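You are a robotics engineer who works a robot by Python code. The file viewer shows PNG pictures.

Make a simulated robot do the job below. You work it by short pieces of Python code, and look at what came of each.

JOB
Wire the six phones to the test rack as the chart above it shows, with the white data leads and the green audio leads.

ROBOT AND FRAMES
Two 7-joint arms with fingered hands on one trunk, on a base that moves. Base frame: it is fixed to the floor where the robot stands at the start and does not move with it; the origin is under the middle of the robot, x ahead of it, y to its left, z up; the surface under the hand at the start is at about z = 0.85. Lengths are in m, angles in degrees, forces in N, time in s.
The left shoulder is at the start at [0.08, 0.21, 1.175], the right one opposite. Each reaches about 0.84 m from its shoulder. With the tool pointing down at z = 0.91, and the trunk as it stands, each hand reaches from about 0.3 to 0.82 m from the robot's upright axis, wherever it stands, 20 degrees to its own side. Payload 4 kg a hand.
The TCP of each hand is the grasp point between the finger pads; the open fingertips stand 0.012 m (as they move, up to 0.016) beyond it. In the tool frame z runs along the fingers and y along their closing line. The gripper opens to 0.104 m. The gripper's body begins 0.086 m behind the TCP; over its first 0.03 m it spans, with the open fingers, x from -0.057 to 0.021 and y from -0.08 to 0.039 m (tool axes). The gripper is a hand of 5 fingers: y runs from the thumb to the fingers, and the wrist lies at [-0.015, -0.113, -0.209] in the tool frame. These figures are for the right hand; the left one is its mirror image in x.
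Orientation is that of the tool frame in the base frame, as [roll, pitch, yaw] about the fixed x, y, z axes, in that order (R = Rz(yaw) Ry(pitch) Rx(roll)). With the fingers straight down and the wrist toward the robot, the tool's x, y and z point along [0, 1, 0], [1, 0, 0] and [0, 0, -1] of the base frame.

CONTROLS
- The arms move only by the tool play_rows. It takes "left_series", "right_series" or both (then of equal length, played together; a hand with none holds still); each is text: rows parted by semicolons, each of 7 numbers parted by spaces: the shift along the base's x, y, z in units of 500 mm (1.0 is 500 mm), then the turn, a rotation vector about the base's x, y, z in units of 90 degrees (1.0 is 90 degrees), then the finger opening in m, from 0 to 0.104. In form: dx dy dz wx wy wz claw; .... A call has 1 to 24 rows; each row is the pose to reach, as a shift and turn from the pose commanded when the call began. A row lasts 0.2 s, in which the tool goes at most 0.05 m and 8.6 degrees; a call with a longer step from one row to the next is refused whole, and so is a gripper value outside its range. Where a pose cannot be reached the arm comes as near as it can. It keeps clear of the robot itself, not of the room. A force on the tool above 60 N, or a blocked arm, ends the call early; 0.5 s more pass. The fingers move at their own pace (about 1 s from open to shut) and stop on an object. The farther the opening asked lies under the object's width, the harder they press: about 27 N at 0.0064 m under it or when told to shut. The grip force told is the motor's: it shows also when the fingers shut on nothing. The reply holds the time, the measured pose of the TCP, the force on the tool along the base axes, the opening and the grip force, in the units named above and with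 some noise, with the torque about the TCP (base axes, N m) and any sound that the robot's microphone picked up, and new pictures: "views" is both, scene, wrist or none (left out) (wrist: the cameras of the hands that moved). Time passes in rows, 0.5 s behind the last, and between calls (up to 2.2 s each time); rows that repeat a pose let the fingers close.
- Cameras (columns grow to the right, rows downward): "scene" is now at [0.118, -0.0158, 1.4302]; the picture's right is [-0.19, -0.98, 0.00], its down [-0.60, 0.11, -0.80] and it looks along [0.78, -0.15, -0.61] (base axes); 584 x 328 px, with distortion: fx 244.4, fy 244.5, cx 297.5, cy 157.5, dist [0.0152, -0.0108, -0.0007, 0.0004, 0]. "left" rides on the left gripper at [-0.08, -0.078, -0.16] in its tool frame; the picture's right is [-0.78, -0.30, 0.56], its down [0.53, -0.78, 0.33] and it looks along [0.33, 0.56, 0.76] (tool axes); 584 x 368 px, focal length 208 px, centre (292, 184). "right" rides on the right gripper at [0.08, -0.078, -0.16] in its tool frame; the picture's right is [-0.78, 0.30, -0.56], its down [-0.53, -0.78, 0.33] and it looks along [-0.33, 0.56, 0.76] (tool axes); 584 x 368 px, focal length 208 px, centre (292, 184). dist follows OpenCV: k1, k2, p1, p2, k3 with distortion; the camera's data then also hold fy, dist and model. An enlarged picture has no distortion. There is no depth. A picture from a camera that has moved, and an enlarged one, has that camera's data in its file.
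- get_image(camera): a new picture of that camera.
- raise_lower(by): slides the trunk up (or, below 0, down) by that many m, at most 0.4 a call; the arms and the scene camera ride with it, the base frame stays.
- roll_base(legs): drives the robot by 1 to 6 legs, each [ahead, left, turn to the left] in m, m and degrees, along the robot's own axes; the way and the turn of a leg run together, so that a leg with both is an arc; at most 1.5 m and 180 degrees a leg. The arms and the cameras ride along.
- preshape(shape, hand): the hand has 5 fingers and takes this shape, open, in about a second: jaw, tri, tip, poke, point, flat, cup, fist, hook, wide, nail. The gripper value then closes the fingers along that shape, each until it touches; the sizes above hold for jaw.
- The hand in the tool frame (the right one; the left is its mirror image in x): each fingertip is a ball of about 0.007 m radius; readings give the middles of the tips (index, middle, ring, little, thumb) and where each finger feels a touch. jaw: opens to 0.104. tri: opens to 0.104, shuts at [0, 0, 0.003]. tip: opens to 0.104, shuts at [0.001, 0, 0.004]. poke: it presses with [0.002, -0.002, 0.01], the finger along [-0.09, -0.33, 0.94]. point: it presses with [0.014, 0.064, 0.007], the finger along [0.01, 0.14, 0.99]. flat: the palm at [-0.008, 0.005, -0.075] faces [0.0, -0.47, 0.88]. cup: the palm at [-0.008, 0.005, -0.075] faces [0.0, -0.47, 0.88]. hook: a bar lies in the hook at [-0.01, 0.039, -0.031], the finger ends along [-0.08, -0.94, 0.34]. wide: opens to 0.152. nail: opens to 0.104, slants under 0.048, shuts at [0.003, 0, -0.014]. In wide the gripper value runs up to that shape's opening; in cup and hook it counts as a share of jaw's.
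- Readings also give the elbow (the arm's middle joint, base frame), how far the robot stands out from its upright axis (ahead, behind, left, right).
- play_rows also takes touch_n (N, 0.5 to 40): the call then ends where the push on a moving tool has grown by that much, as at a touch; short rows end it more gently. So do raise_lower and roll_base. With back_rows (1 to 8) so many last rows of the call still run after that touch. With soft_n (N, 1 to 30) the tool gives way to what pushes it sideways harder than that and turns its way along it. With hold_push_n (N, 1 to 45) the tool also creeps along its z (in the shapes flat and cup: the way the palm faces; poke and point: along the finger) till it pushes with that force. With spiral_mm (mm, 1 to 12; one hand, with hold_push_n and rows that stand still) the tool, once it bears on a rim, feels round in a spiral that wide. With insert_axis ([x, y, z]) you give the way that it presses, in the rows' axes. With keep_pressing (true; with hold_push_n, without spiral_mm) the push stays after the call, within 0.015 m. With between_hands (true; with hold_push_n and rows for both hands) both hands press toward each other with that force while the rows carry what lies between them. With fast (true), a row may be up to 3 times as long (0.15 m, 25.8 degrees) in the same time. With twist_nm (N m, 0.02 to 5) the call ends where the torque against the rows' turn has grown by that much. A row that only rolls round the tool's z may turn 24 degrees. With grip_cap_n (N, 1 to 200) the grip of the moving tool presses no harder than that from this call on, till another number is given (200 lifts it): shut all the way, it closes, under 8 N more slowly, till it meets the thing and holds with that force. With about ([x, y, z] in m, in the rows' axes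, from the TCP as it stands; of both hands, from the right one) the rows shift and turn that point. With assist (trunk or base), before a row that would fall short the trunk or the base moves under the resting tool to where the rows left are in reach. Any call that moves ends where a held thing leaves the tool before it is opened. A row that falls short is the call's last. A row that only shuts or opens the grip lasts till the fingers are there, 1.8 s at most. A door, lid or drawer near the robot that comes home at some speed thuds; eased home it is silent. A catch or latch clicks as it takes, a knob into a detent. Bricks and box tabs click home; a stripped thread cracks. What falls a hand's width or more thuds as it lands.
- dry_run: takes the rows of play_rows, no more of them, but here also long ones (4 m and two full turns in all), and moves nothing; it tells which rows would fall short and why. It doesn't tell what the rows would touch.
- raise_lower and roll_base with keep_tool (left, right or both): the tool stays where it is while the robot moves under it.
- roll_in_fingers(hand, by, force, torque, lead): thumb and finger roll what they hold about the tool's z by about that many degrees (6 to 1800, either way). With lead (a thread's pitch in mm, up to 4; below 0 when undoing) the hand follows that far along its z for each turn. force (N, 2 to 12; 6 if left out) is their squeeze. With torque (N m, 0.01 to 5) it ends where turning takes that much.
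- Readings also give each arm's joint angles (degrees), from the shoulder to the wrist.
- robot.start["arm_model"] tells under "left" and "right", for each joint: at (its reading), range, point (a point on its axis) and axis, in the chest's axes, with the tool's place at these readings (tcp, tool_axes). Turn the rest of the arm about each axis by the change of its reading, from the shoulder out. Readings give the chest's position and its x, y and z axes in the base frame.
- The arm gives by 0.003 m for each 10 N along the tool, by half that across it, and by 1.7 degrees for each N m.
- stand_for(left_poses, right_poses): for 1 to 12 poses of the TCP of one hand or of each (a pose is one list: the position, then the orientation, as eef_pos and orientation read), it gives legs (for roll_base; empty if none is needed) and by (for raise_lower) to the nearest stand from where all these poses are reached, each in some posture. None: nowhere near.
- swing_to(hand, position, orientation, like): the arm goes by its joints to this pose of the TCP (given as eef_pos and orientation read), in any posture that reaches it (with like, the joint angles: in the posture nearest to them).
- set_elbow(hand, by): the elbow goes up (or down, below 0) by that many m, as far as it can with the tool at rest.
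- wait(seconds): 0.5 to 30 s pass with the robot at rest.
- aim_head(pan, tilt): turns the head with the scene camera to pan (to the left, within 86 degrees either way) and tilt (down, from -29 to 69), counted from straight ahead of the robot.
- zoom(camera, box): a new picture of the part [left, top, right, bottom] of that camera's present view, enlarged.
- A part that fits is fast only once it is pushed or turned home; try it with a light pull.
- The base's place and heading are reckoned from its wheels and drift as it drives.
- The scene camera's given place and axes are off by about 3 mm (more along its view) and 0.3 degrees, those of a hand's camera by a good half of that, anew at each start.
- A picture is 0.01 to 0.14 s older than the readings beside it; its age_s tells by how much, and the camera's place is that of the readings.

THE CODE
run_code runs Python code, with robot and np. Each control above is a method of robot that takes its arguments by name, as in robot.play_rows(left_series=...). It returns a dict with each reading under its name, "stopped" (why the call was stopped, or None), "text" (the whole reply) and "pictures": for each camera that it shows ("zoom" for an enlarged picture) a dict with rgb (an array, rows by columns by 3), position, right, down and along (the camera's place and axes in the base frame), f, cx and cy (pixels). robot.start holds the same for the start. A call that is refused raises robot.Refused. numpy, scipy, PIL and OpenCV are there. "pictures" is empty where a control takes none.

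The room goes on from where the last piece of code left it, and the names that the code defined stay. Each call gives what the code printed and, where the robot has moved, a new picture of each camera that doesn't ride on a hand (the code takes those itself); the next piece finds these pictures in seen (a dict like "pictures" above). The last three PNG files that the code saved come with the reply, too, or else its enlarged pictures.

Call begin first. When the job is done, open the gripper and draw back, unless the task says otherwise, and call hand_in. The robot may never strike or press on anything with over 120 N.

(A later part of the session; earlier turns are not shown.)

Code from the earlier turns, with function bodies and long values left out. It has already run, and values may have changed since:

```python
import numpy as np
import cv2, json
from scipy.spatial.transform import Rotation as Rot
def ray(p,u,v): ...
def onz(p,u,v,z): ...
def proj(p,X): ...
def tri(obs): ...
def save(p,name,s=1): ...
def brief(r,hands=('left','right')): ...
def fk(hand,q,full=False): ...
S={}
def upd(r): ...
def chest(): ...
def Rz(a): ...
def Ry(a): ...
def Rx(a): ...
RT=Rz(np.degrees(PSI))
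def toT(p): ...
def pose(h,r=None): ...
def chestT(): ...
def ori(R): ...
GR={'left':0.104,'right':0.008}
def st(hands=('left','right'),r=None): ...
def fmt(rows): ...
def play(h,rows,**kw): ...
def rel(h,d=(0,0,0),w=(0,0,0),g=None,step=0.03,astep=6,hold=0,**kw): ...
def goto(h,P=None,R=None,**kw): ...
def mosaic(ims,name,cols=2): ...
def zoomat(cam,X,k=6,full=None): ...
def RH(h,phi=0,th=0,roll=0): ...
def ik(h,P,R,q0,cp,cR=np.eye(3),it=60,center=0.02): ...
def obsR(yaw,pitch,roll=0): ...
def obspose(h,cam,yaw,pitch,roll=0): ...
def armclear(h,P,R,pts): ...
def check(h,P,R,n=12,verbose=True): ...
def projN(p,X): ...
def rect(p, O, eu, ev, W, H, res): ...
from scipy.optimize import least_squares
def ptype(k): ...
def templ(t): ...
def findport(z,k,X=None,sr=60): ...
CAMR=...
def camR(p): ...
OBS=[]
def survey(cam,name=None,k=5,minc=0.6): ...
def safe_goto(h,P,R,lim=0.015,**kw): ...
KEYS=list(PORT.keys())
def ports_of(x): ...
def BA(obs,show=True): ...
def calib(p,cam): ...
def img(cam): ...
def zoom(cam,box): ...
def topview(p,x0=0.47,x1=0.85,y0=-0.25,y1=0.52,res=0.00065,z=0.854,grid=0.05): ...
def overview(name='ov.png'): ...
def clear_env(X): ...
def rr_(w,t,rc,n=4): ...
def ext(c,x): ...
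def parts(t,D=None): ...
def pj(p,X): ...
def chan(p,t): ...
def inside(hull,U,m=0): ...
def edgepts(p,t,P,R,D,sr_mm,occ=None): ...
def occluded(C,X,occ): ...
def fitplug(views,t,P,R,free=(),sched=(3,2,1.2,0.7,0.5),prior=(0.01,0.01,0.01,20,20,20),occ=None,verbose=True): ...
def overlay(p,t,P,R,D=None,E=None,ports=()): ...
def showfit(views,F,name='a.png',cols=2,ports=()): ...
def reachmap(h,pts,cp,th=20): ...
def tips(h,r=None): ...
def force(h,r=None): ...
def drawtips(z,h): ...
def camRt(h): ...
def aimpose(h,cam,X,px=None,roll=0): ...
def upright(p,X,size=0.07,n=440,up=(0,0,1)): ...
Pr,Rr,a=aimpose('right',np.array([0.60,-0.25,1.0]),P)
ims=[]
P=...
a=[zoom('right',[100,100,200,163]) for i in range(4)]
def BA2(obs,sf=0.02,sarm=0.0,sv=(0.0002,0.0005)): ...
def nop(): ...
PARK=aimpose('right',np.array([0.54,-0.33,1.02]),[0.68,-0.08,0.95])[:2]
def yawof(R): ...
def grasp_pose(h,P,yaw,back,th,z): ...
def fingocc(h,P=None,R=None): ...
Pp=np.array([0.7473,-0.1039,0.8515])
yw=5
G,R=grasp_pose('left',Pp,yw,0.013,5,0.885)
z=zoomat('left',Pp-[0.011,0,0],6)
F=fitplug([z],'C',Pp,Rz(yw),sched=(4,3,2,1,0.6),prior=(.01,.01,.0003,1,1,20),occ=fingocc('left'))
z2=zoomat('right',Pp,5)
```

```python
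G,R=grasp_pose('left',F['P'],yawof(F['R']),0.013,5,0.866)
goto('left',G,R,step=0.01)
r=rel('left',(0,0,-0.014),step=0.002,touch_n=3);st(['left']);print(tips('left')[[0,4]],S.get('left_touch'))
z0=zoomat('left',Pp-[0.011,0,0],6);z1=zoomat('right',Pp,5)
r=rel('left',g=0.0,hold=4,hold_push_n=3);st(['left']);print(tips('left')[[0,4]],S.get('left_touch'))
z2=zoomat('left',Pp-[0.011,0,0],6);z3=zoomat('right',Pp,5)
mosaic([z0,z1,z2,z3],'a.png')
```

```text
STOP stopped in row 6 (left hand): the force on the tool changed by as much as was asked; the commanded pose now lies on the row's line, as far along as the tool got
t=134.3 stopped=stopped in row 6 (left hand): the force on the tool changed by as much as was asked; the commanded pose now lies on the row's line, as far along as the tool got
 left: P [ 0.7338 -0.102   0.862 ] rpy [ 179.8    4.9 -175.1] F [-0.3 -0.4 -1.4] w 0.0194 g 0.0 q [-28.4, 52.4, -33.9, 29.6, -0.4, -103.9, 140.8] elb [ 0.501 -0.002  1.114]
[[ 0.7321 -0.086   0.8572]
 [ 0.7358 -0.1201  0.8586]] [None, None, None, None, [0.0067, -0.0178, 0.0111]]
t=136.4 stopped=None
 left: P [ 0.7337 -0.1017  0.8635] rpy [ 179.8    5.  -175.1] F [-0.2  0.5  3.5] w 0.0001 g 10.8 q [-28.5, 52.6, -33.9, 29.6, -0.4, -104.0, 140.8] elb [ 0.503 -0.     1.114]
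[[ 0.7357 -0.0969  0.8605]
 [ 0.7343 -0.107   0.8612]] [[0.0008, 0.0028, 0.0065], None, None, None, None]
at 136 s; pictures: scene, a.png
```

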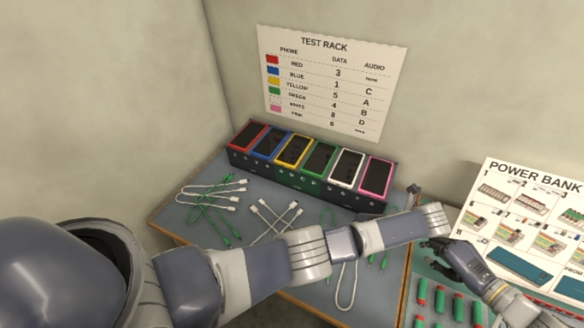

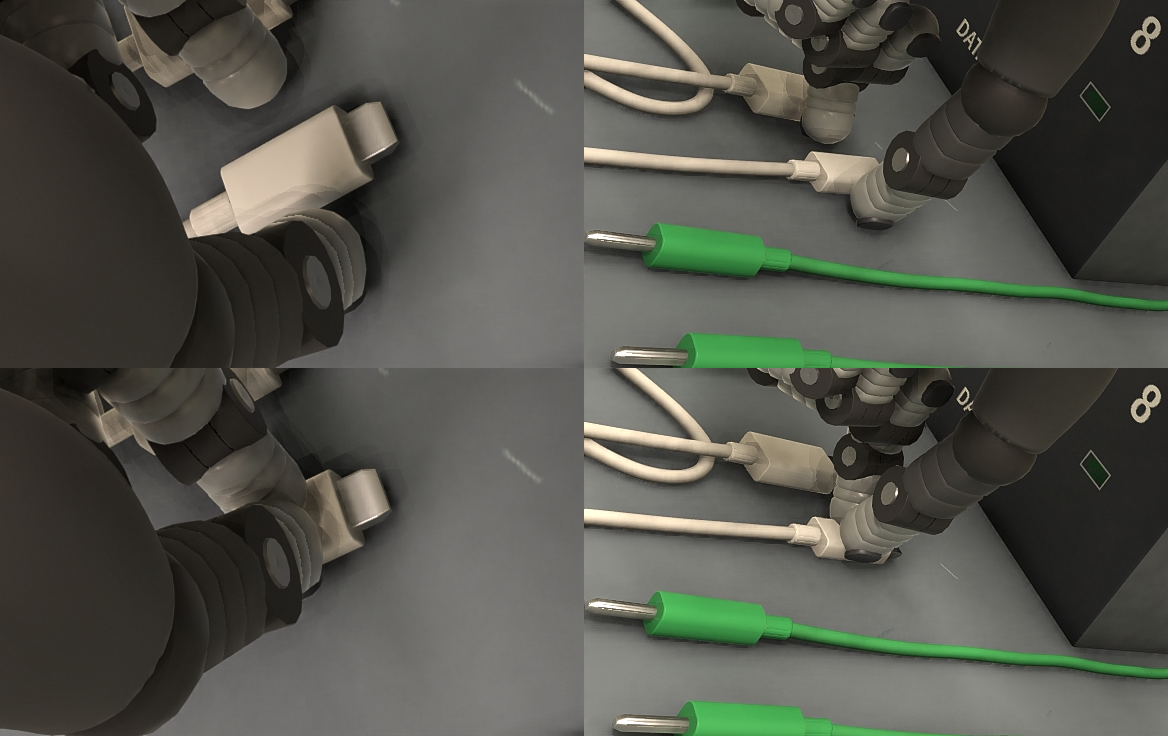

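```python
def upd(r):
    for k in('left_touch','right_touch','left_mean force','right_mean force'): S.pop(k,None)
    S.update({k:v for k,v in r.items() if k not in('pictures',)});return r
def gs(h='left'):
    P,R=pose(h);F=S.get(h+'_mean force',S[h+'_contact_force']);ft=S[h+'_fingertips'];tc=S.get(h+'_touch') or [None]*5
    print(f" P {P} F {(RT.T@np.array(F)).round(1)} w {S[h+'_grip_width']} g {S[h+'_grasp_force']} I {ft[0]} T {ft[4]} touch {[t for t in tc]}")
rel('left',(0,0,0.006));rel('left',g=0.02,hold=1)
z=zoomat('left',Pp-[0.011,0,0],6);F=fitplug([z],'C',F['P'],F['R'],sched=(4,3,2,1,0.6),prior=(.01,.01,.0003,1,1,20),occ=fingocc('left'))
G,R=grasp_pose('left',F['P'],yawof(F['R']),0.012,0,0.862)
goto('left',G,R,step=0.01)
r=rel('left',(0,0,-0.010),step=0.002,touch_n=3);gs()
rel('left',(0,0,-0.002),hold=2);gs()
ims=[]
for g in(0.015,0.011,0.008):
    rel('left',g=g,hold=2);gs()
    ims+=[zoomat('left',Pp-[0.011,0,0],6),zoomat('right',Pp,6)]
mosaic(ims,'a.png')
```

```text
fit C: P [ 0.7457 -0.1     0.8526] rpy [ 0.1 -1.   0.6] n [63] med 0.04 in 1.00 sd [0.49 0.62 1.51] [1.9 1.8 0.8] 
STOP stopped in row 4 (left hand): the force on the tool changed by as much as was asked; the commanded pose now lies on the row's line, as far along as the tool got
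 P [ 0.7327 -0.0994  0.862 ] F [-0.5  0.5 -0.1] w 0.0213 g 0.0 I [0.0004, 0.0173, 0.0048] T [0.0007, -0.0175, 0.0025] touch [None, None, None, None, None]
 P [ 0.7325 -0.0997  0.8618] F [-0.2  0.9  3.3] w 0.0214 g 0.0 I [0.0004, 0.0173, 0.0048] T [0.0007, -0.0175, 0.0025] touch [[-0.0037, 0.0189, 0.012], None, None, None, None]
 P [ 0.7332 -0.1003  0.8625] F [-0.3  0.2  4.3] w 0.0137 g 1.8 I [-0.0012, 0.0089, 0.0015] T [-0.0008, -0.0067, 0.0013] touch [None, None, None, None, [0.0001, -0.005, 0.006]]
STOP stopped in row 3 (left hand): the held thing left the tool; the commanded pose is now the measured one
 P [ 0.7337 -0.1003  0.8632] F [ 0.4 -0.2  6.3] w 0.0115 g 0.0 I [-0.0002, 0.0127, 0.0045] T [0.0, -0.017, 0.0035] touch [None, None, None, None, None]
 P [ 0.7332 -0.1009  0.8612] F [-0.1  0.1  0.7] w 0.0099 g 0.1 I [-0.001, 0.0108, 0.0045] T [0.0004, -0.0125, 0.0033] touch [[-0.0018, 0.0044, 0.0069], None, None, None, [0.0001, -0.0065, 0.0075]]
at 145 s; pictures: scene, a.png
```

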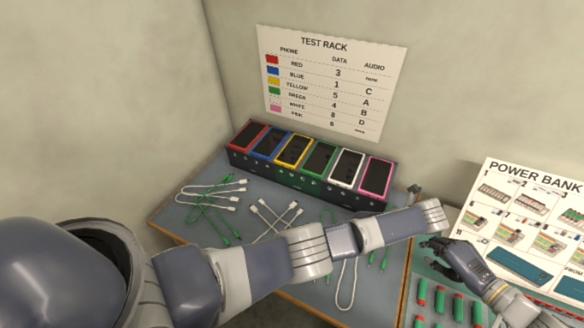

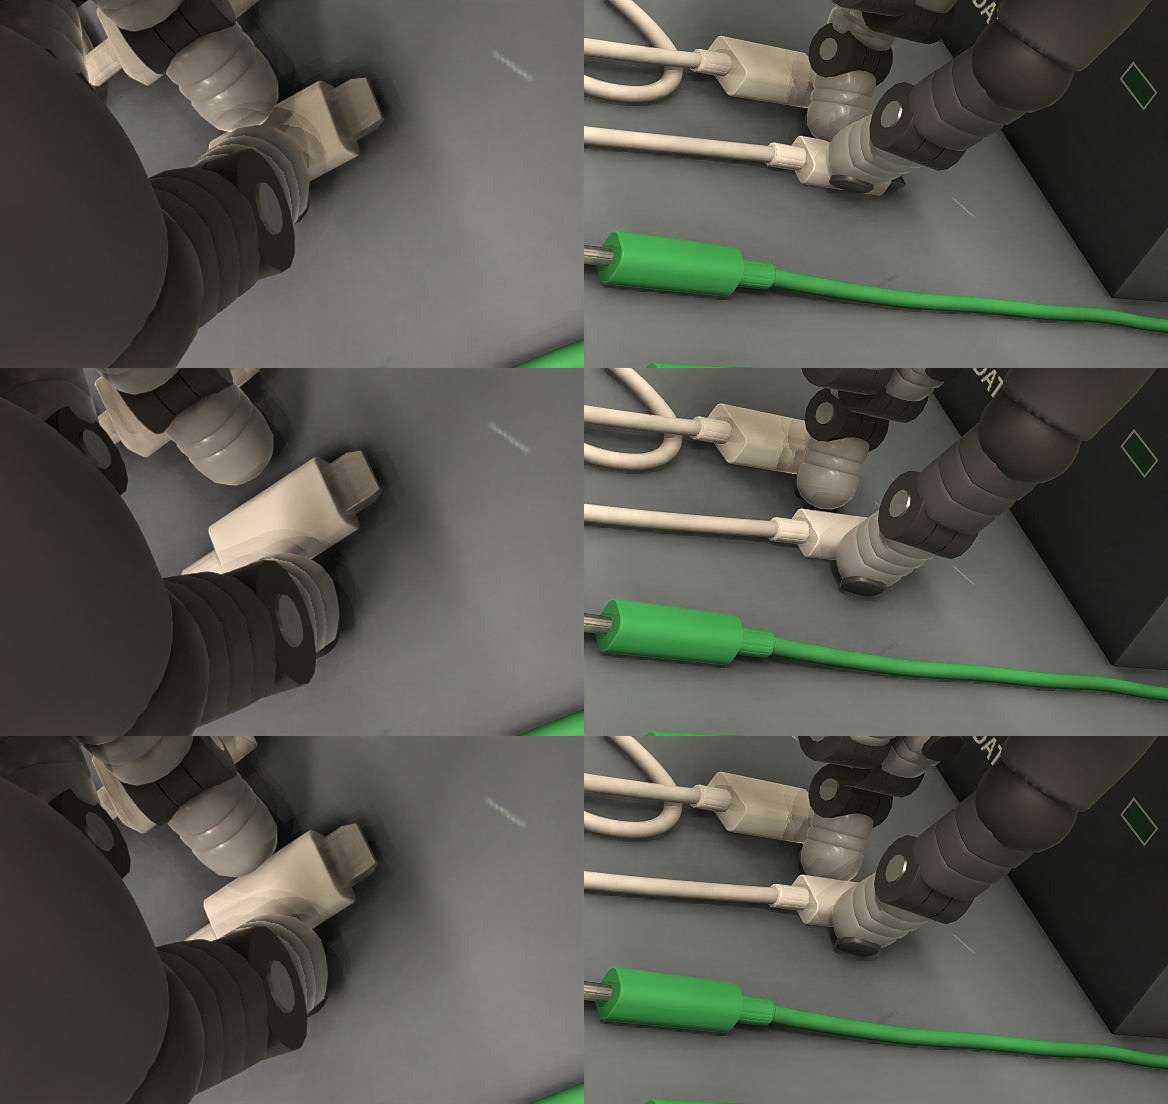

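```python
ims=[]
for g in(0.0048,0.001):
    rel('left',g=g,hold=2);gs()
    ims+=[zoomat('left',Pp-[0.011,0,0],6),zoomat('right',Pp,6)]
    if S['stopped']:break
mosaic(ims,'a.png')
```

```text
P [ 0.7336 -0.1016  0.8639] F [-0.3 -0.1  1. ] w 0.0091 g 5.1 I [-0.0003, 0.008, 0.0024] T [-0.0005, -0.0098, 0.0015] touch [[-0.0013, 0.005, 0.0063], None, None, None, [0.0005, -0.0049, 0.0077]]
 P [ 0.7336 -0.1016  0.8639] F [-0.4 -0.   1.7] w 0.0091 g 5.6 I [-0.0003, 0.008, 0.0024] T [-0.0005, -0.0098, 0.0015] touch [[-0.0013, 0.0033, 0.0072], None, None, None, [0.0001, -0.0058, 0.0066]]
at 146 s; pictures: scene, a.png
```

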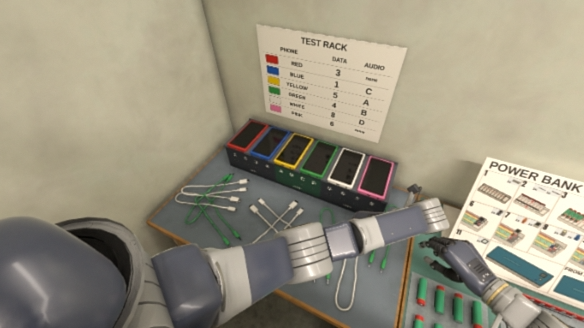

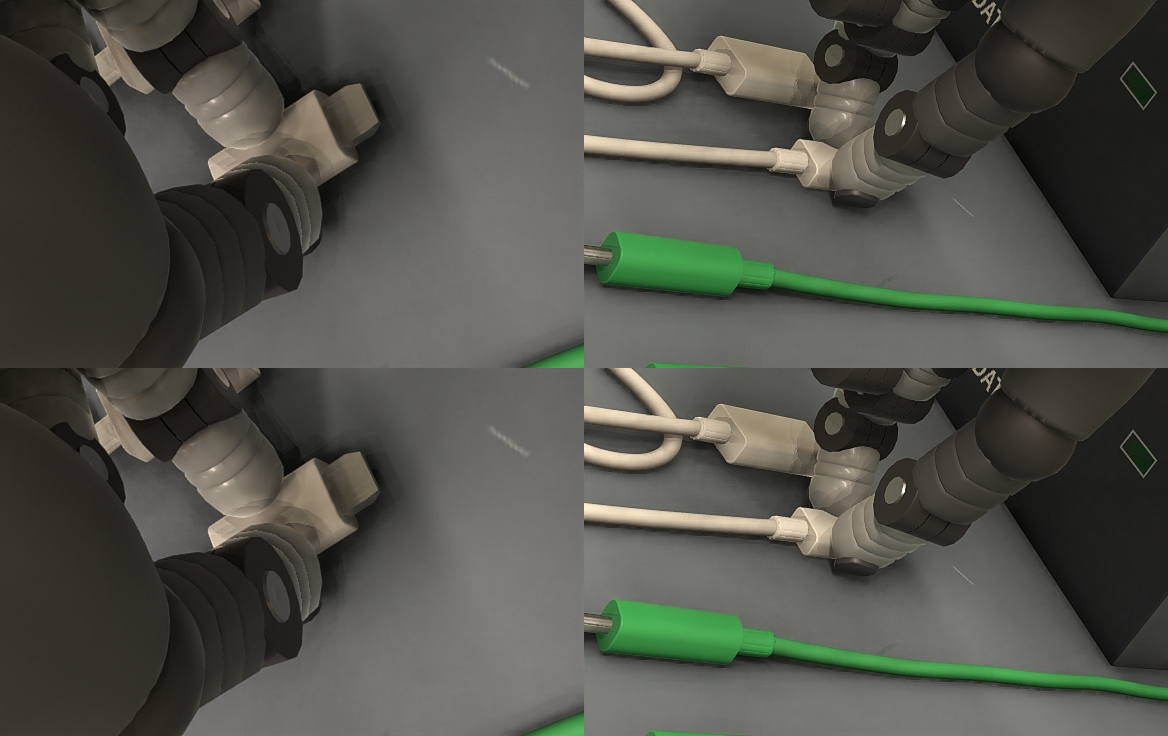

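```python
rel('left',(-0.01,0,0.024),step=0.008,hold=1);gs()
P,R=pose('left');ims=[zoomat('left',P,6),zoomat('right',P,6)]
mosaic(ims,'a.png')
```

```text
STOP stopped in row 3 (left hand): the held thing left the tool; the commanded pose is now the measured one
 P [ 0.7295 -0.1023  0.8728] F [ 0.8 -0.8  0. ] w 0.0001 g 12.8 I [-0.0019, 0.007, 0.0045] T [0.0002, -0.0077, 0.0025] touch [None, None, None, None, None]
at 147 s; pictures: scene, a.png
```

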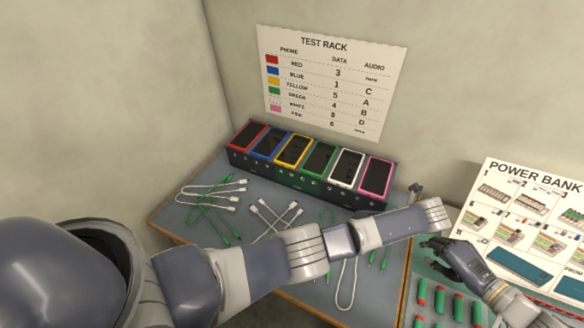

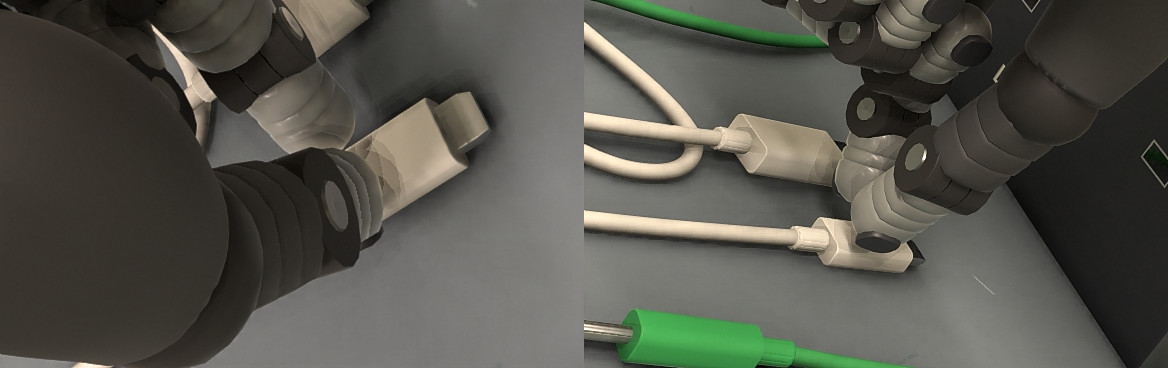

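```python
rel('left',(0,0,0.012),g=0.024,hold=1)
Pp=np.array([0.7421,-0.068,0.8535]);yw=5
G,R=grasp_pose('left',Pp,yw,0.016,0,0.885);goto('left',G,R)
z=zoomat('left',Pp-[0.013,0,0],6);F=fitplug([z],'A',Pp,Rz(yw)@Ry(4),sched=(4,3,2,1,0.6),prior=(.01,.01,.0003,1,1,20),occ=fingocc('left'))
G,R=grasp_pose('left',F['P'],yawof(F['R']),0.017,0,0.864)
goto('left',G,R,step=0.01)
r=rel('left',(0,0,-0.012),step=0.002,touch_n=2.5);gs()
ims=[zoomat('left',Pp-[0.011,0,0],6),zoomat('right',Pp,6)]
rel('left',g=0.0,hold=2,grip_cap_n=6);gs()
ims+=[zoomat('left',Pp-[0.011,0,0],6),zoomat('right',Pp,6)]
mosaic(ims,'a.png')
```

```text
fit A: P [ 0.7411 -0.0634  0.8536] rpy [0.1 1.5 7.2] n [92] med 0.02 in 1.00 sd [0.2  0.24 0.57] [1.9 1.6 0.7] 
STOP stopped in row 4 (left hand): the force on the tool changed by as much as was asked; the commanded pose now lies on the row's line, as far along as the tool got
 P [ 0.7254 -0.0658  0.8623] F [ 0.4 -0.8  0.2] w 0.0231 g 0.1 I [0.0009, 0.0189, 0.0036] T [0.0002, -0.0194, 0.003] touch [None, None, None, None, None]
 P [ 0.7261 -0.0661  0.8646] F [-0.2  0.2  1.8] w 0.0087 g 6.1 I [-0.0013, 0.0103, 0.0038] T [0.0006, -0.0136, 0.0019] touch [[-0.0007, 0.0048, 0.0047], None, None, None, [-0.0003, -0.009, 0.006]]
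at 153 s; pictures: scene, a.png
```

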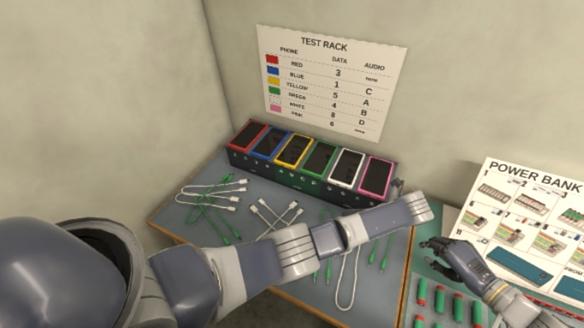

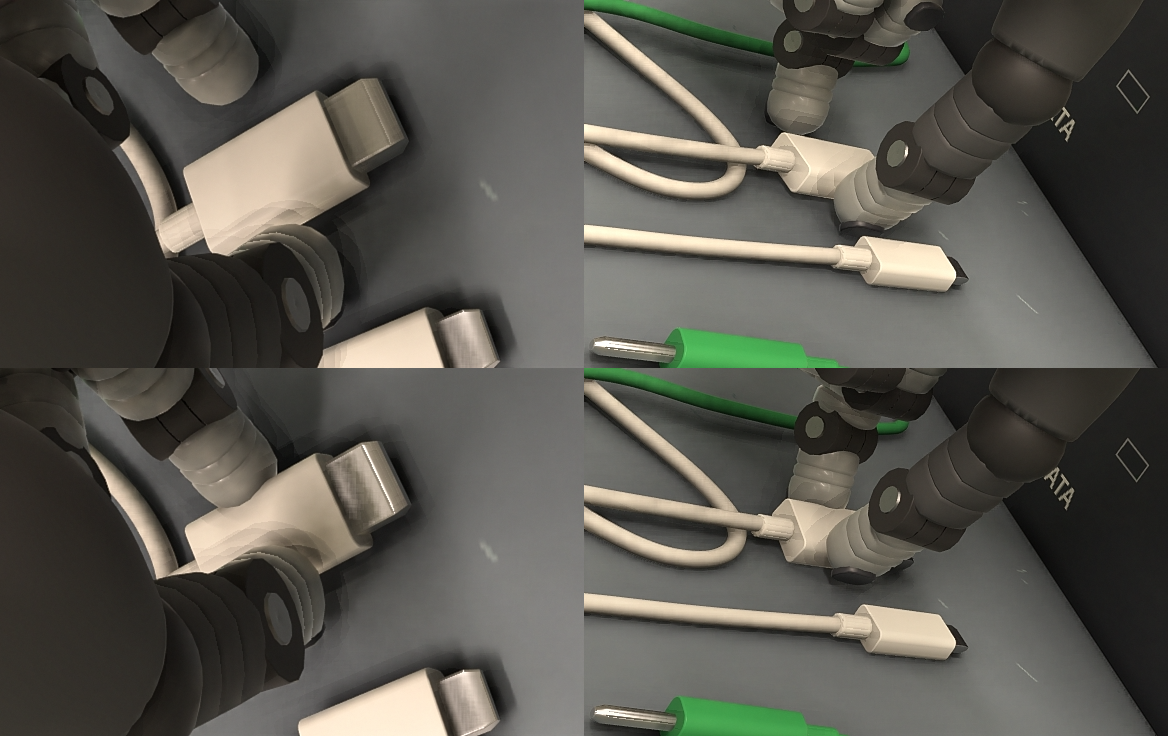

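```python
rel('left',(0,0,0.016),step=0.008,hold=1);gs()
P,R=pose('left');ims=[zoomat('left',P,6),zoomat('right',P,6)]
mosaic(ims,'a.png');print(S['chest position'])
```

```text
STOP stopped in row 3 (left hand): the held thing left the tool; the commanded pose is now the measured one
 P [ 0.7259 -0.0653  0.8772] F [-0.7  0.5  0.4] w 0.0 g 0.1 I [-0.0019, 0.0051, 0.0048] T [0.0003, -0.0085, 0.0032] touch [None, None, None, None, None]
[0.1744, -0.1775, 1.3107]
at 154 s; pictures: scene, a.png
```

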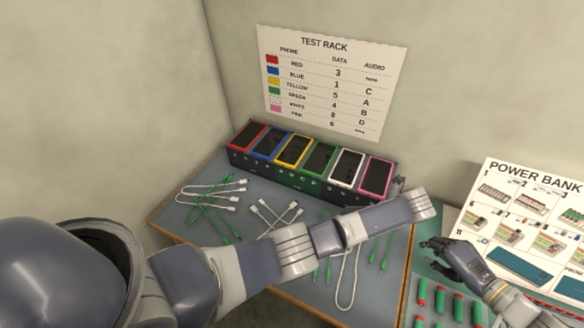

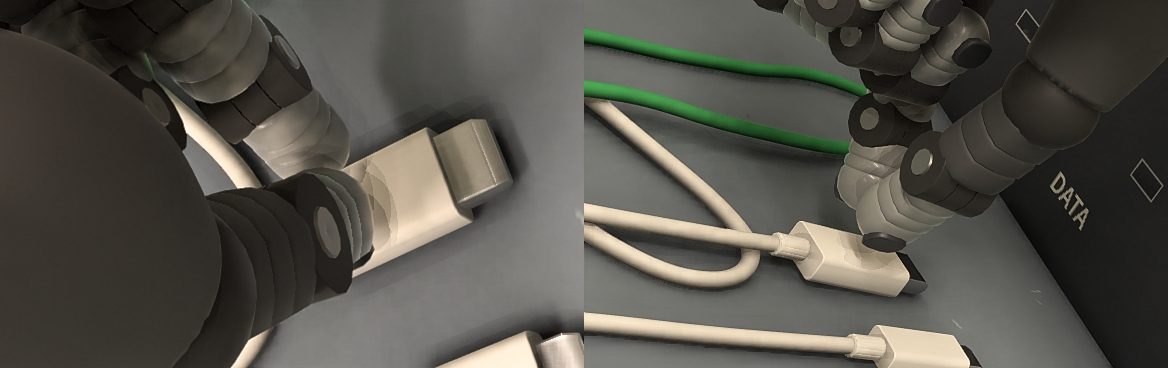

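```python
rel('left',(0,0,0.02),g=0.024,hold=1);gs()
for g in(0.024,0.024,0.012,0.012,0.024,0.0,0.024):
    rel('left',g=g,hold=1);gs()
for i in range(4):
    rel('left',(0,0,-0.001));gs()
for i in range(4):
    rel('left',(0,0,0.001));gs()
nop()
```

```text
P [ 0.7256 -0.0656  0.8976] F [0.9 0.3 0.1] w 0.0197 g 0.0 I [0.0003, 0.019, 0.0046] T [0.0002, -0.0195, 0.0032] touch [None, None, None, None, None]
 P [ 0.7255 -0.0657  0.8976] F [ 0.1  0.3 -0.3] w 0.0201 g 0.0 I [0.0003, 0.019, 0.0046] T [0.0002, -0.0195, 0.0032] touch [None, None, None, None, None]
 P [ 0.7255 -0.0657  0.8976] F [-0.1  0.3 -0.1] w 0.0201 g 0.1 I [0.0003, 0.019, 0.0046] T [0.0002, -0.0195, 0.0032] touch [None, None, None, None, None]
 P [ 0.7255 -0.0657  0.8976] F [ 0.1  0.1 -0. ] w 0.0119 g 0.1 I [-0.0001, 0.0129, 0.0033] T [-0.0002, -0.0144, 0.003] touch [None, None, None, None, None]
 P [ 0.7255 -0.0657  0.8976] F [ 0.2  0.  -0.2] w 0.0119 g 0.1 I [-0.0001, 0.0129, 0.0033] T [-0.0002, -0.0144, 0.003] touch [None, None, None, None, None]
 P [ 0.7255 -0.0657  0.8976] F [0.6 0.  0.2] w 0.0241 g 0.2 I [0.0003, 0.0193, 0.0044] T [-0.0003, -0.0201, 0.0033] touch [None, None, None, None, None]
 P [ 0.7255 -0.0657  0.8976] F [ 0.1 -0.2 -0. ] w 0.0001 g 5.7 I [-0.002, 0.0035, 0.004] T [0.0, -0.0081, 0.0034] touch [None, None, None, None, None]
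 P [ 0.7255 -0.0657  0.8976] F [0.1 0.2 0. ] w 0.0233 g 0.0 I [-0.0003, 0.0192, 0.0039] T [0.0002, -0.02, 0.0029] touch [None, None, None, None, None]
 P [ 0.7253 -0.0657  0.8967] F [-0.9 -0.5  0.1] w 0.0233 g 0.1 I [-0.0003, 0.0192, 0.0039] T [0.0002, -0.02, 0.0029] touch [None, None, None, None, None]
 P [ 0.7256 -0.0662  0.8957] F [-0.2  1.  -0.5] w 0.0233 g 0.0 I [-0.0003, 0.0192, 0.0039] T [0.0002, -0.02, 0.0029] touch [None, None, None, None, None]
 P [ 0.726  -0.0663  0.8949] F [-0.7 -0.3  0. ] w 0.0233 g 0.2 I [-0.0003, 0.0192, 0.0039] T [0.0002, -0.02, 0.0029] touch [None, None, None, None, None]
 P [ 0.7254 -0.0672  0.8952] F [-1.  -0.1  0.8] w 0.0233 g 0.2 I [-0.0003, 0.0192, 0.0039] T [0.0002, -0.02, 0.0029] touch [None, None, None, None, None]
 P [ 0.7254 -0.067   0.8952] F [-0.1 -0.3 -0.5] w 0.0233 g 0.1 I [-0.0003, 0.0192, 0.0039] T [0.0002, -0.02, 0.0029] touch [None, None, None, None, None]
 P [ 0.7264 -0.0659  0.8942] F [ 0.1 -0.1  0. ] w 0.0233 g 0.0 I [-0.0003, 0.0192, 0.0039] T [0.0002, -0.02, 0.0029] touch [None, None, None, None, None]
 P [ 0.7263 -0.0661  0.8964] F [-0.3  0.1  0.4] w 0.0233 g 0.0 I [-0.0003, 0.0192, 0.0039] T [0.0002, -0.02, 0.0029] touch [None, None, None, None, None]
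 P [ 0.7261 -0.0663  0.8965] F [-0.1  0.1  0. ] w 0.0233 g 0.1 I [-0.0003, 0.0192, 0.0039] T [0.0002, -0.02, 0.0029] touch [None, None, None, None, None]
at 165 s; pictures: scene
```

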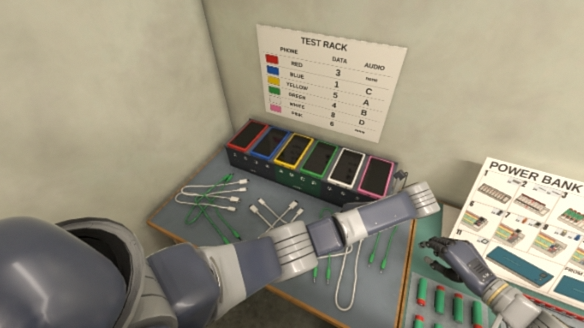

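```python
f=img('left');u,v=proj(f,[0.747,-0.085,0.855]);box=[u-48,v-30,u+49,v+31]
z0=zoom('left',box);g0=cv2.cvtColor(z0['rgb'],cv2.COLOR_RGB2GRAY)
Xa=np.array([0.745,-0.064,0.856]);ua=np.round(proj(z0,Xa)).astype(int);T=g0[ua[1]-45:ua[1]+45,ua[0]-45:ua[0]+45]
def track():
    z=zoom('left',box);g=cv2.cvtColor(z['rgb'],cv2.COLOR_RGB2GRAY);c=cv2.matchTemplate(g,T,cv2.TM_CCOEFF_NORMED);j,i=np.unravel_index(c.argmax(),c.shape)
    return np.array([i+45,j+45])-ua,proj(z,Xa)-proj(z0,Xa)
ppm=z0['f']/((Xa-z0['position'])@z0['along'])/1000;cum=np.zeros(3)
for d in [(0,.0005,0)]*6+[(0,-.0005,0)]*6+[(0.0005,0,0)]*4:
    rel('left',d);cum+=d;a,b=track();zc=dict(z0,position=z0['position']+cum);c=proj(zc,Xa)-proj(z0,Xa)
    print((cum*1000).round(1),'seen',(a/ppm).round(2),'by reading',(b/ppm).round(2),'by command',(c/ppm).round(2))
nop()
```

```text
[0.  0.5 0. ] seen [0.17 0.35] by reading [-0.23  0.36] by command [0.15 0.47]
[0. 1. 0.] seen [0.35 0.52] by reading [-0.23  0.35] by command [0.3  0.93]
[0.  1.5 0. ] seen [0.35 1.21] by reading [-1.8   0.75] by command [0.45 1.4 ]
[0. 2. 0.] seen [0.52 1.39] by reading [-1.72  0.68] by command [0.59 1.87]
[0.  2.5 0. ] seen [0.87 1.91] by reading [0.99 0.83] by command [0.74 2.34]
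[0. 3. 0.] seen [1.04 2.95] by reading [-0.38  2.34] by command [0.89 2.81]
[0.  2.5 0. ] seen [1.04 2.95] by reading [-0.35  2.36] by command [0.74 2.34]
[0. 2. 0.] seen [0.35 2.6 ] by reading [-0.49  1.36] by command [0.59 1.87]
[0.  1.5 0. ] seen [0.52 2.08] by reading [-0.34  0.77] by command [0.45 1.4 ]
[0. 1. 0.] seen [0.17 1.21] by reading [-0.57  0.48] by command [0.3  0.93]
[0.  0.5 0. ] seen [0.52 1.04] by reading [-1.21 -0.64] by command [0.15 0.47]
[0. 0. 0.] seen [0.69 0.52] by reading [0.45 0.14] by command [0. 0.]
[0.5 0.  0. ] seen [-0.17 -0.17] by reading [-0.76  1.16] by command [-0.44  0.18]
[1. 0. 0.] seen [-1.21 -0.17] by reading [-1.86 -1.63] by command [-0.89  0.36]
[1.5 0.  0. ] seen [-1.21  0.52] by reading [-1.76  0.12] by command [-1.33  0.53]
[2. 0. 0.] seen [-1.73  0.87] by reading [-1.89  0.55] by command [-1.77  0.71]
at 173 s; pictures: scene
```

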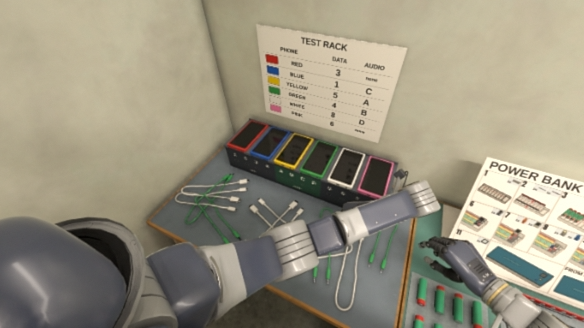

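```python
CMD={h:list(pose(h)) for h in('left','right')}
def play(h,rows,**kw):
    kw.setdefault('views','none')
    r=upd(robot.play_rows(**{h+'_series':fmt(rows)},**kw));GR[h]=rows[-1][2]
    P,R=pose(h);d,w,_=rows[-1];Pc=CMD[h][0]+np.array(d);Rc=Rot.from_rotvec(w).as_matrix()@CMD[h][1]
    if r['stopped'] or any(k in kw for k in('hold_push_n','soft_n','about')) or np.linalg.norm(Pc-P)>0.006 or Rot.from_matrix(Rc.T@R).magnitude()>0.04: CMD[h]=[P,R]
    else: CMD[h]=[Pc,Rc]
    return r
def goto(h,P=None,R=None,**kw):
    P0,R0=CMD[h]
    d=np.zeros(3) if P is None else np.array(P)-P0
    w=np.zeros(3) if R is None else Rot.from_matrix(R@R0.T).as_rotvec()
    return rel(h,d,w,**kw)
z=zoomat('left',[0.73,-0.064,0.854],6);F=fitplug([z],'A',F['P'],F['R'],sched=(4,3,2,1,0.6),prior=(.01,.01,.0003,1,1,20),occ=fingocc('left'))
G,R=grasp_pose('left',F['P'],yawof(F['R']),0.013,0,0.867)
goto('left',G,R,step=0.01,g=0.024)
r=rel('left',(0,0,-0.012),step=0.002,touch_n=2.5);gs()
rel('left',(0,0,0.0005),g=0.016,hold=1);gs()
rel('left',(0,0.028,0),step=0.007);gs()
rel('left',g=0.024);rel('left',(0,0,0.04))
P,R=pose('left');mosaic([zoomat('left',P-[0,0,0.04],3),zoomat('right',P-[0,0,0.04],3)],'a.png')
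```

```text
fit A: P [ 0.7419 -0.0654  0.855 ] rpy [-0.3  0.9  3.7] n [91] med 0.03 in 1.00 sd [0.39 0.47 1.25] [2.2 1.9 0.8] 
STOP stopped in row 6 (left hand): the force on the tool changed by as much as was asked; the commanded pose now lies on the row's line, as far along as the tool got
 P [ 0.7296 -0.0661  0.8623] F [ 0.2 -0.8  0.1] w 0.0231 g 0.1 I [-0.0003, 0.0192, 0.0039] T [0.0002, -0.02, 0.0029] touch [None, None, None, None, None]
 P [ 0.7294 -0.066   0.8627] F [ 0.3 -0.7  1.3] w 0.0168 g 5.0 I [-0.0011, 0.0119, 0.0035] T [0.0009, -0.014, 0.0014] touch [[-0.0009, 0.0067, 0.006], None, None, None, [-0.0004, -0.0083, 0.0058]]
 P [ 0.7297 -0.0387  0.8645] F [ 0.8 -0.3  1.8] w 0.0143 g 1.7 I [-0.0011, 0.0119, 0.0035] T [0.0006, -0.0152, 0.0034] touch [[-0.0017, 0.0073, 0.0061], None, None, None, [0.0007, -0.0097, 0.007]]
at 180 s; pictures: scene, a.png
```

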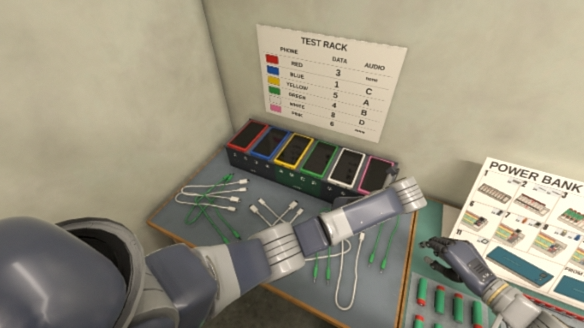

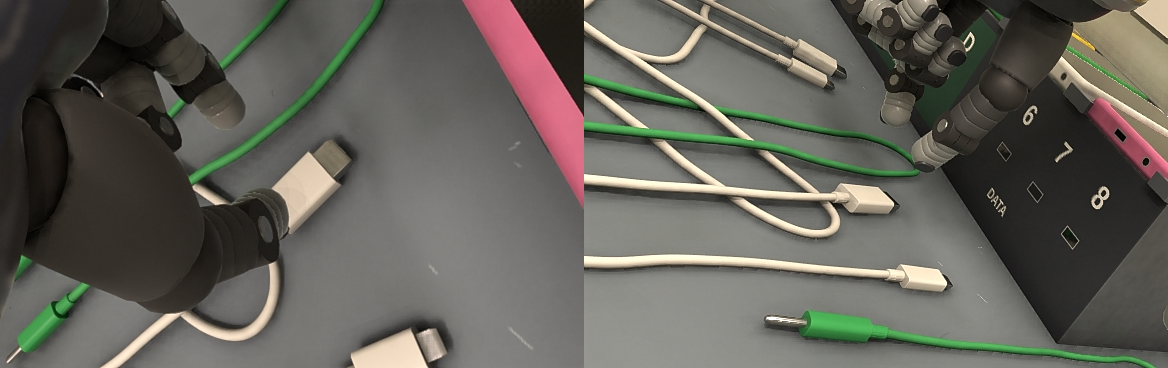

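```python
rel('left',(0,-0.06,0.0))
upd(robot.preshape(shape='nail',hand='left'));rel('left',g=0.0225,hold=1)
NOFF={'left':np.array([-0.0025,0,-0.0145]),'right':np.array([0.0025,0,-0.0145])}
def nail_pose(h,P,yaw,back,th,z):
    R=RH(h,yaw,th);G=np.array(P)-back*Rz(yaw)[:,0];G[2]=z
    return G-R@NOFF[h],R
Pp=np.array([0.7457,-0.100,0.853])
G,R=nail_pose('left',Pp,1,0.012,0,0.885);goto('left',G,R);gs()
z=zoomat('left',Pp-[0.011,0,0],6);F=fitplug([z],'C',Pp,Rz(1),sched=(4,3,2,1,0.6),prior=(.01,.01,.0003,1,1,20))
ims=[overlay(z,'C',F['P'],F['R'],E=F['E'][0]),zoomat('right',Pp,4)]
mosaic(ims,'a.png')
```

```text
P [ 0.7319 -0.1006  0.8706] F [ 0.5 -0.  -0.6] w 0.023 g 0.0 I [-0.0036, 0.0179, -0.0135] T [-0.0025, -0.0196, -0.0155] touch [None, None, None, None, None]
fit C: P [ 0.7474 -0.0991  0.853 ] rpy [ 0.2 -1.2  2.3] n [73] med 0.01 in 1.00 sd [0.24 0.26 0.55] [2.1 1.6 0.8]
at 185 s; pictures: scene, a.png
```

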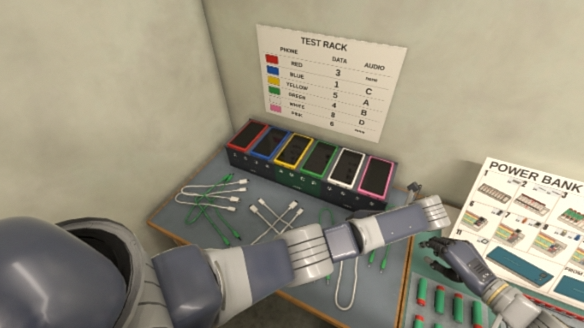

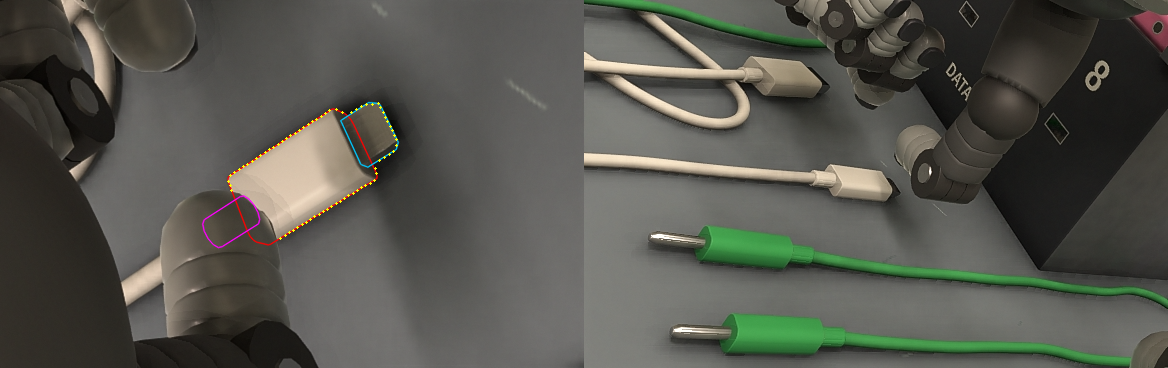

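```python
G,R=nail_pose('left',F['P'],yawof(F['R']),0.012,0,0.866);goto('left',G,R,step=0.01)
r=rel('left',(0,0,-0.014),step=0.002,touch_n=2.5);gs()
r=rel('left',hold=3,hold_push_n=3);gs()
ims=[zoomat('left',Pp-[0.011,0,0],6),zoomat('right',Pp,6)]
r=rel('left',g=0,hold=3,hold_push_n=3,grip_cap_n=5);gs()
ims+=[zoomat('left',Pp-[0.011,0,0],6),zoomat('right',Pp,6)]
r=rel('left',(0,0,0.024),step=0.008,hold=1);gs()
ims+=[zoomat('left',Pp+[-0.011,0,0.024],6),zoomat('right',Pp+[0,0,0.024],6)]
mosaic(ims,'a.png')
```

```text
STOP stopped in row 6 (left hand): the force on the tool changed by as much as was asked; the commanded pose now lies on the row's line, as far along as the tool got
 P [ 0.7332 -0.1007  0.8435] F [1.3 0.1 0.4] w 0.0224 g 0.1 I [-0.0036, 0.0179, -0.0135] T [-0.002, -0.0189, -0.0148] touch [[-0.0055, 0.0143, -0.0064], None, None, None, None]
 P [ 0.7337 -0.101   0.8437] F [-0.1  0.5  3.2] w 0.0223 g 0.2 I [-0.0018, 0.0193, -0.0139] T [-0.002, -0.0189, -0.0148] touch [[-0.0055, 0.0137, -0.0071], None, None, None, None]
 P [ 0.7319 -0.1001  0.8436] F [-0.7  0.6  2.8] w 0.0082 g 4.5 I [-0.0039, 0.0098, -0.0138] T [-0.003, -0.0134, -0.0163] touch [[-0.0029, 0.0074, -0.0106], None, None, None, [-0.0022, -0.008, -0.0129]]
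 P [ 0.7335 -0.1001  0.8651] F [ 1.1  0.7 -0.1] w 0.0076 g 4.6 I [-0.0039, 0.0087, -0.0141] T [-0.0024, -0.0133, -0.0149] touch [[-0.002, 0.0035, -0.0106], None, None, None, [-0.0001, -0.0068, -0.01]]
at 192 s; pictures: scene, a.png
```

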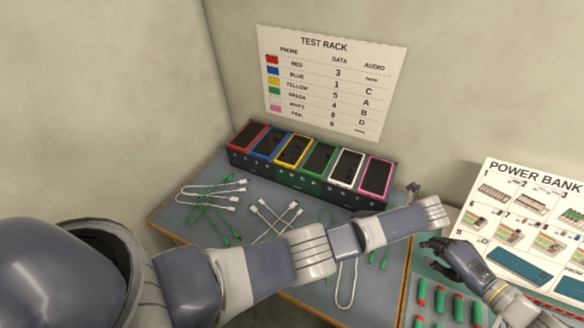

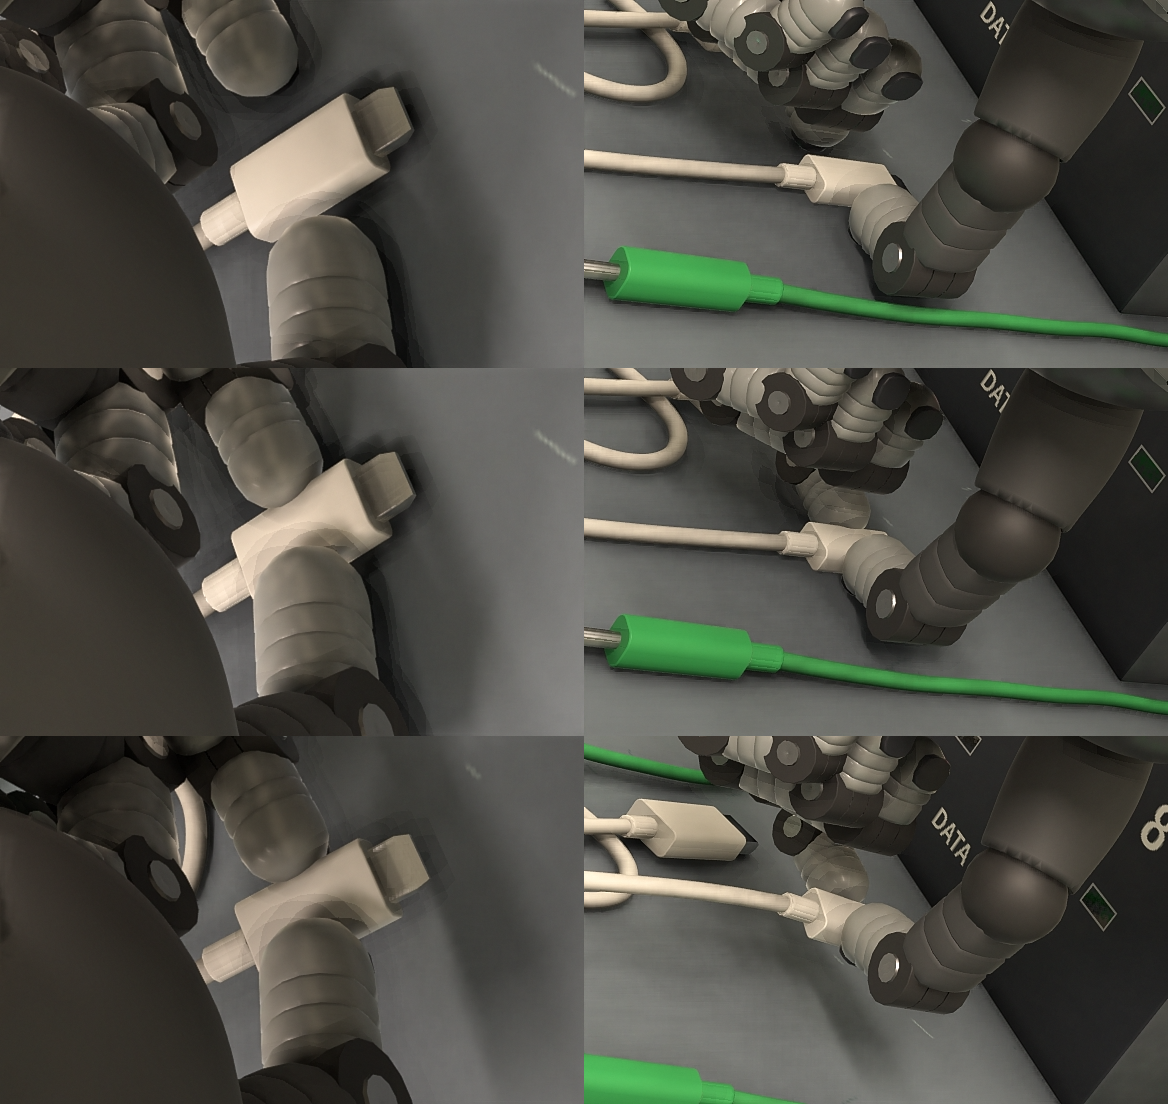

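```python
def inhand(h,F):
    P,R=CMD[h];B=RH(h,0,0);Rg=R@B.T
    print('   in hand (fwd,left,up) mm',(Rg.T@(F['P']-P)*1000).round(1),'rpy',Rot.from_matrix(Rg.T@F['R']).as_euler('xyz',degrees=True).round(1))
def nailocc(h):
    P,R=pose(h);ft=np.array(S[h+'_fingertips']);o=[]
    for c,r,d in((ft[0],0.0075,np.array([0,0.98,-0.2])),(ft[4],0.009,np.array([0,-0.96,-0.28]))):
        c=c+np.array([0,0.0012,0.0005])
        for s in np.arange(0,0.03,0.004): o.append((P+R@(c+d*s),r))
    return o
ims=[];P,R=CMD['left'];Pg=P+np.array([0.014,0,0.0075]);Rg=Rz(2)@Ry(8)
for cap in(5,12,30):
    rel('left',g=0,hold=3,grip_cap_n=cap);gs()
    if S['stopped']:break
    vs=[zoomat('left',Pg-[0.011,0,0],6),zoomat('right',Pg-[0.011,0,0],6)]
    F=fitplug(vs[:1],'C',Pg,Rg,prior=(.01,.01,.002,20,20,20),occ=nailocc('left'));inhand('left',F);Pg,Rg=F['P'],F['R']
    ims+=[overlay(vs[0],'C',Pg,Rg,E=F['E'][0]),vs[1]]
mosaic(ims,'a.png')
```

```text
P [ 0.7333 -0.1002  0.865 ] F [ 0.2 -0.1 -0. ] w 0.0076 g 5.3 I [-0.0039, 0.0087, -0.0141] T [-0.0024, -0.0133, -0.0149] touch [[-0.0022, 0.0042, -0.0109], None, None, None, [-0.0001, -0.007, -0.0101]]
fit C: P [ 0.748  -0.102   0.8791] rpy [ 25.4 -15.1 -10.4] n [40] med 0.05 in 0.90 sd [1.79 0.13 2.11] [4.5 1.7 0.6] 
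   in hand (fwd,left,up) mm [16.  -2.6 11.5] rpy [ 25.7 -15.4 -12.9]
 P [ 0.7333 -0.1002  0.865 ] F [-0.  -0.  -0.3] w 0.0054 g 12.3 I [-0.0039, 0.0095, -0.0129] T [-0.0024, -0.0133, -0.0149] touch [[-0.0013, 0.0038, -0.01], None, None, None, [0.0, -0.0076, -0.0083]]
fit C: P [ 0.7447 -0.1017  0.8779] rpy [ 26.8 -21.7 -15.2] n [28] med 0.03 in 0.96 sd [2.53 0.17 2.13] [5.1 1.7 0.8] 
   in hand (fwd,left,up) mm [12.7 -2.2 10.3] rpy [ 27.2 -21.9 -17.8]
 P [ 0.7333 -0.1002  0.865 ] F [ 0.1 -0.1 -0.1] w 0.0034 g 27.1 I [-0.0041, 0.0083, -0.0138] T [-0.0022, -0.0124, -0.0136] touch [[-0.0032, 0.0026, -0.0098], None, None, None, [-0.0032, -0.0071, -0.009]]
fit C: P [ 0.7446 -0.1013  0.8775] rpy [ 30.2 -21.3 -14.2] n [26] med 0.05 in 1.00 sd [2.66 0.14 2.33] [5.4 1.8 0.8] 
   in hand (fwd,left,up) mm [12.6 -1.8 10. ] rpy [ 30.6 -21.5 -16.8]
at 195 s; pictures: scene, a.png
```

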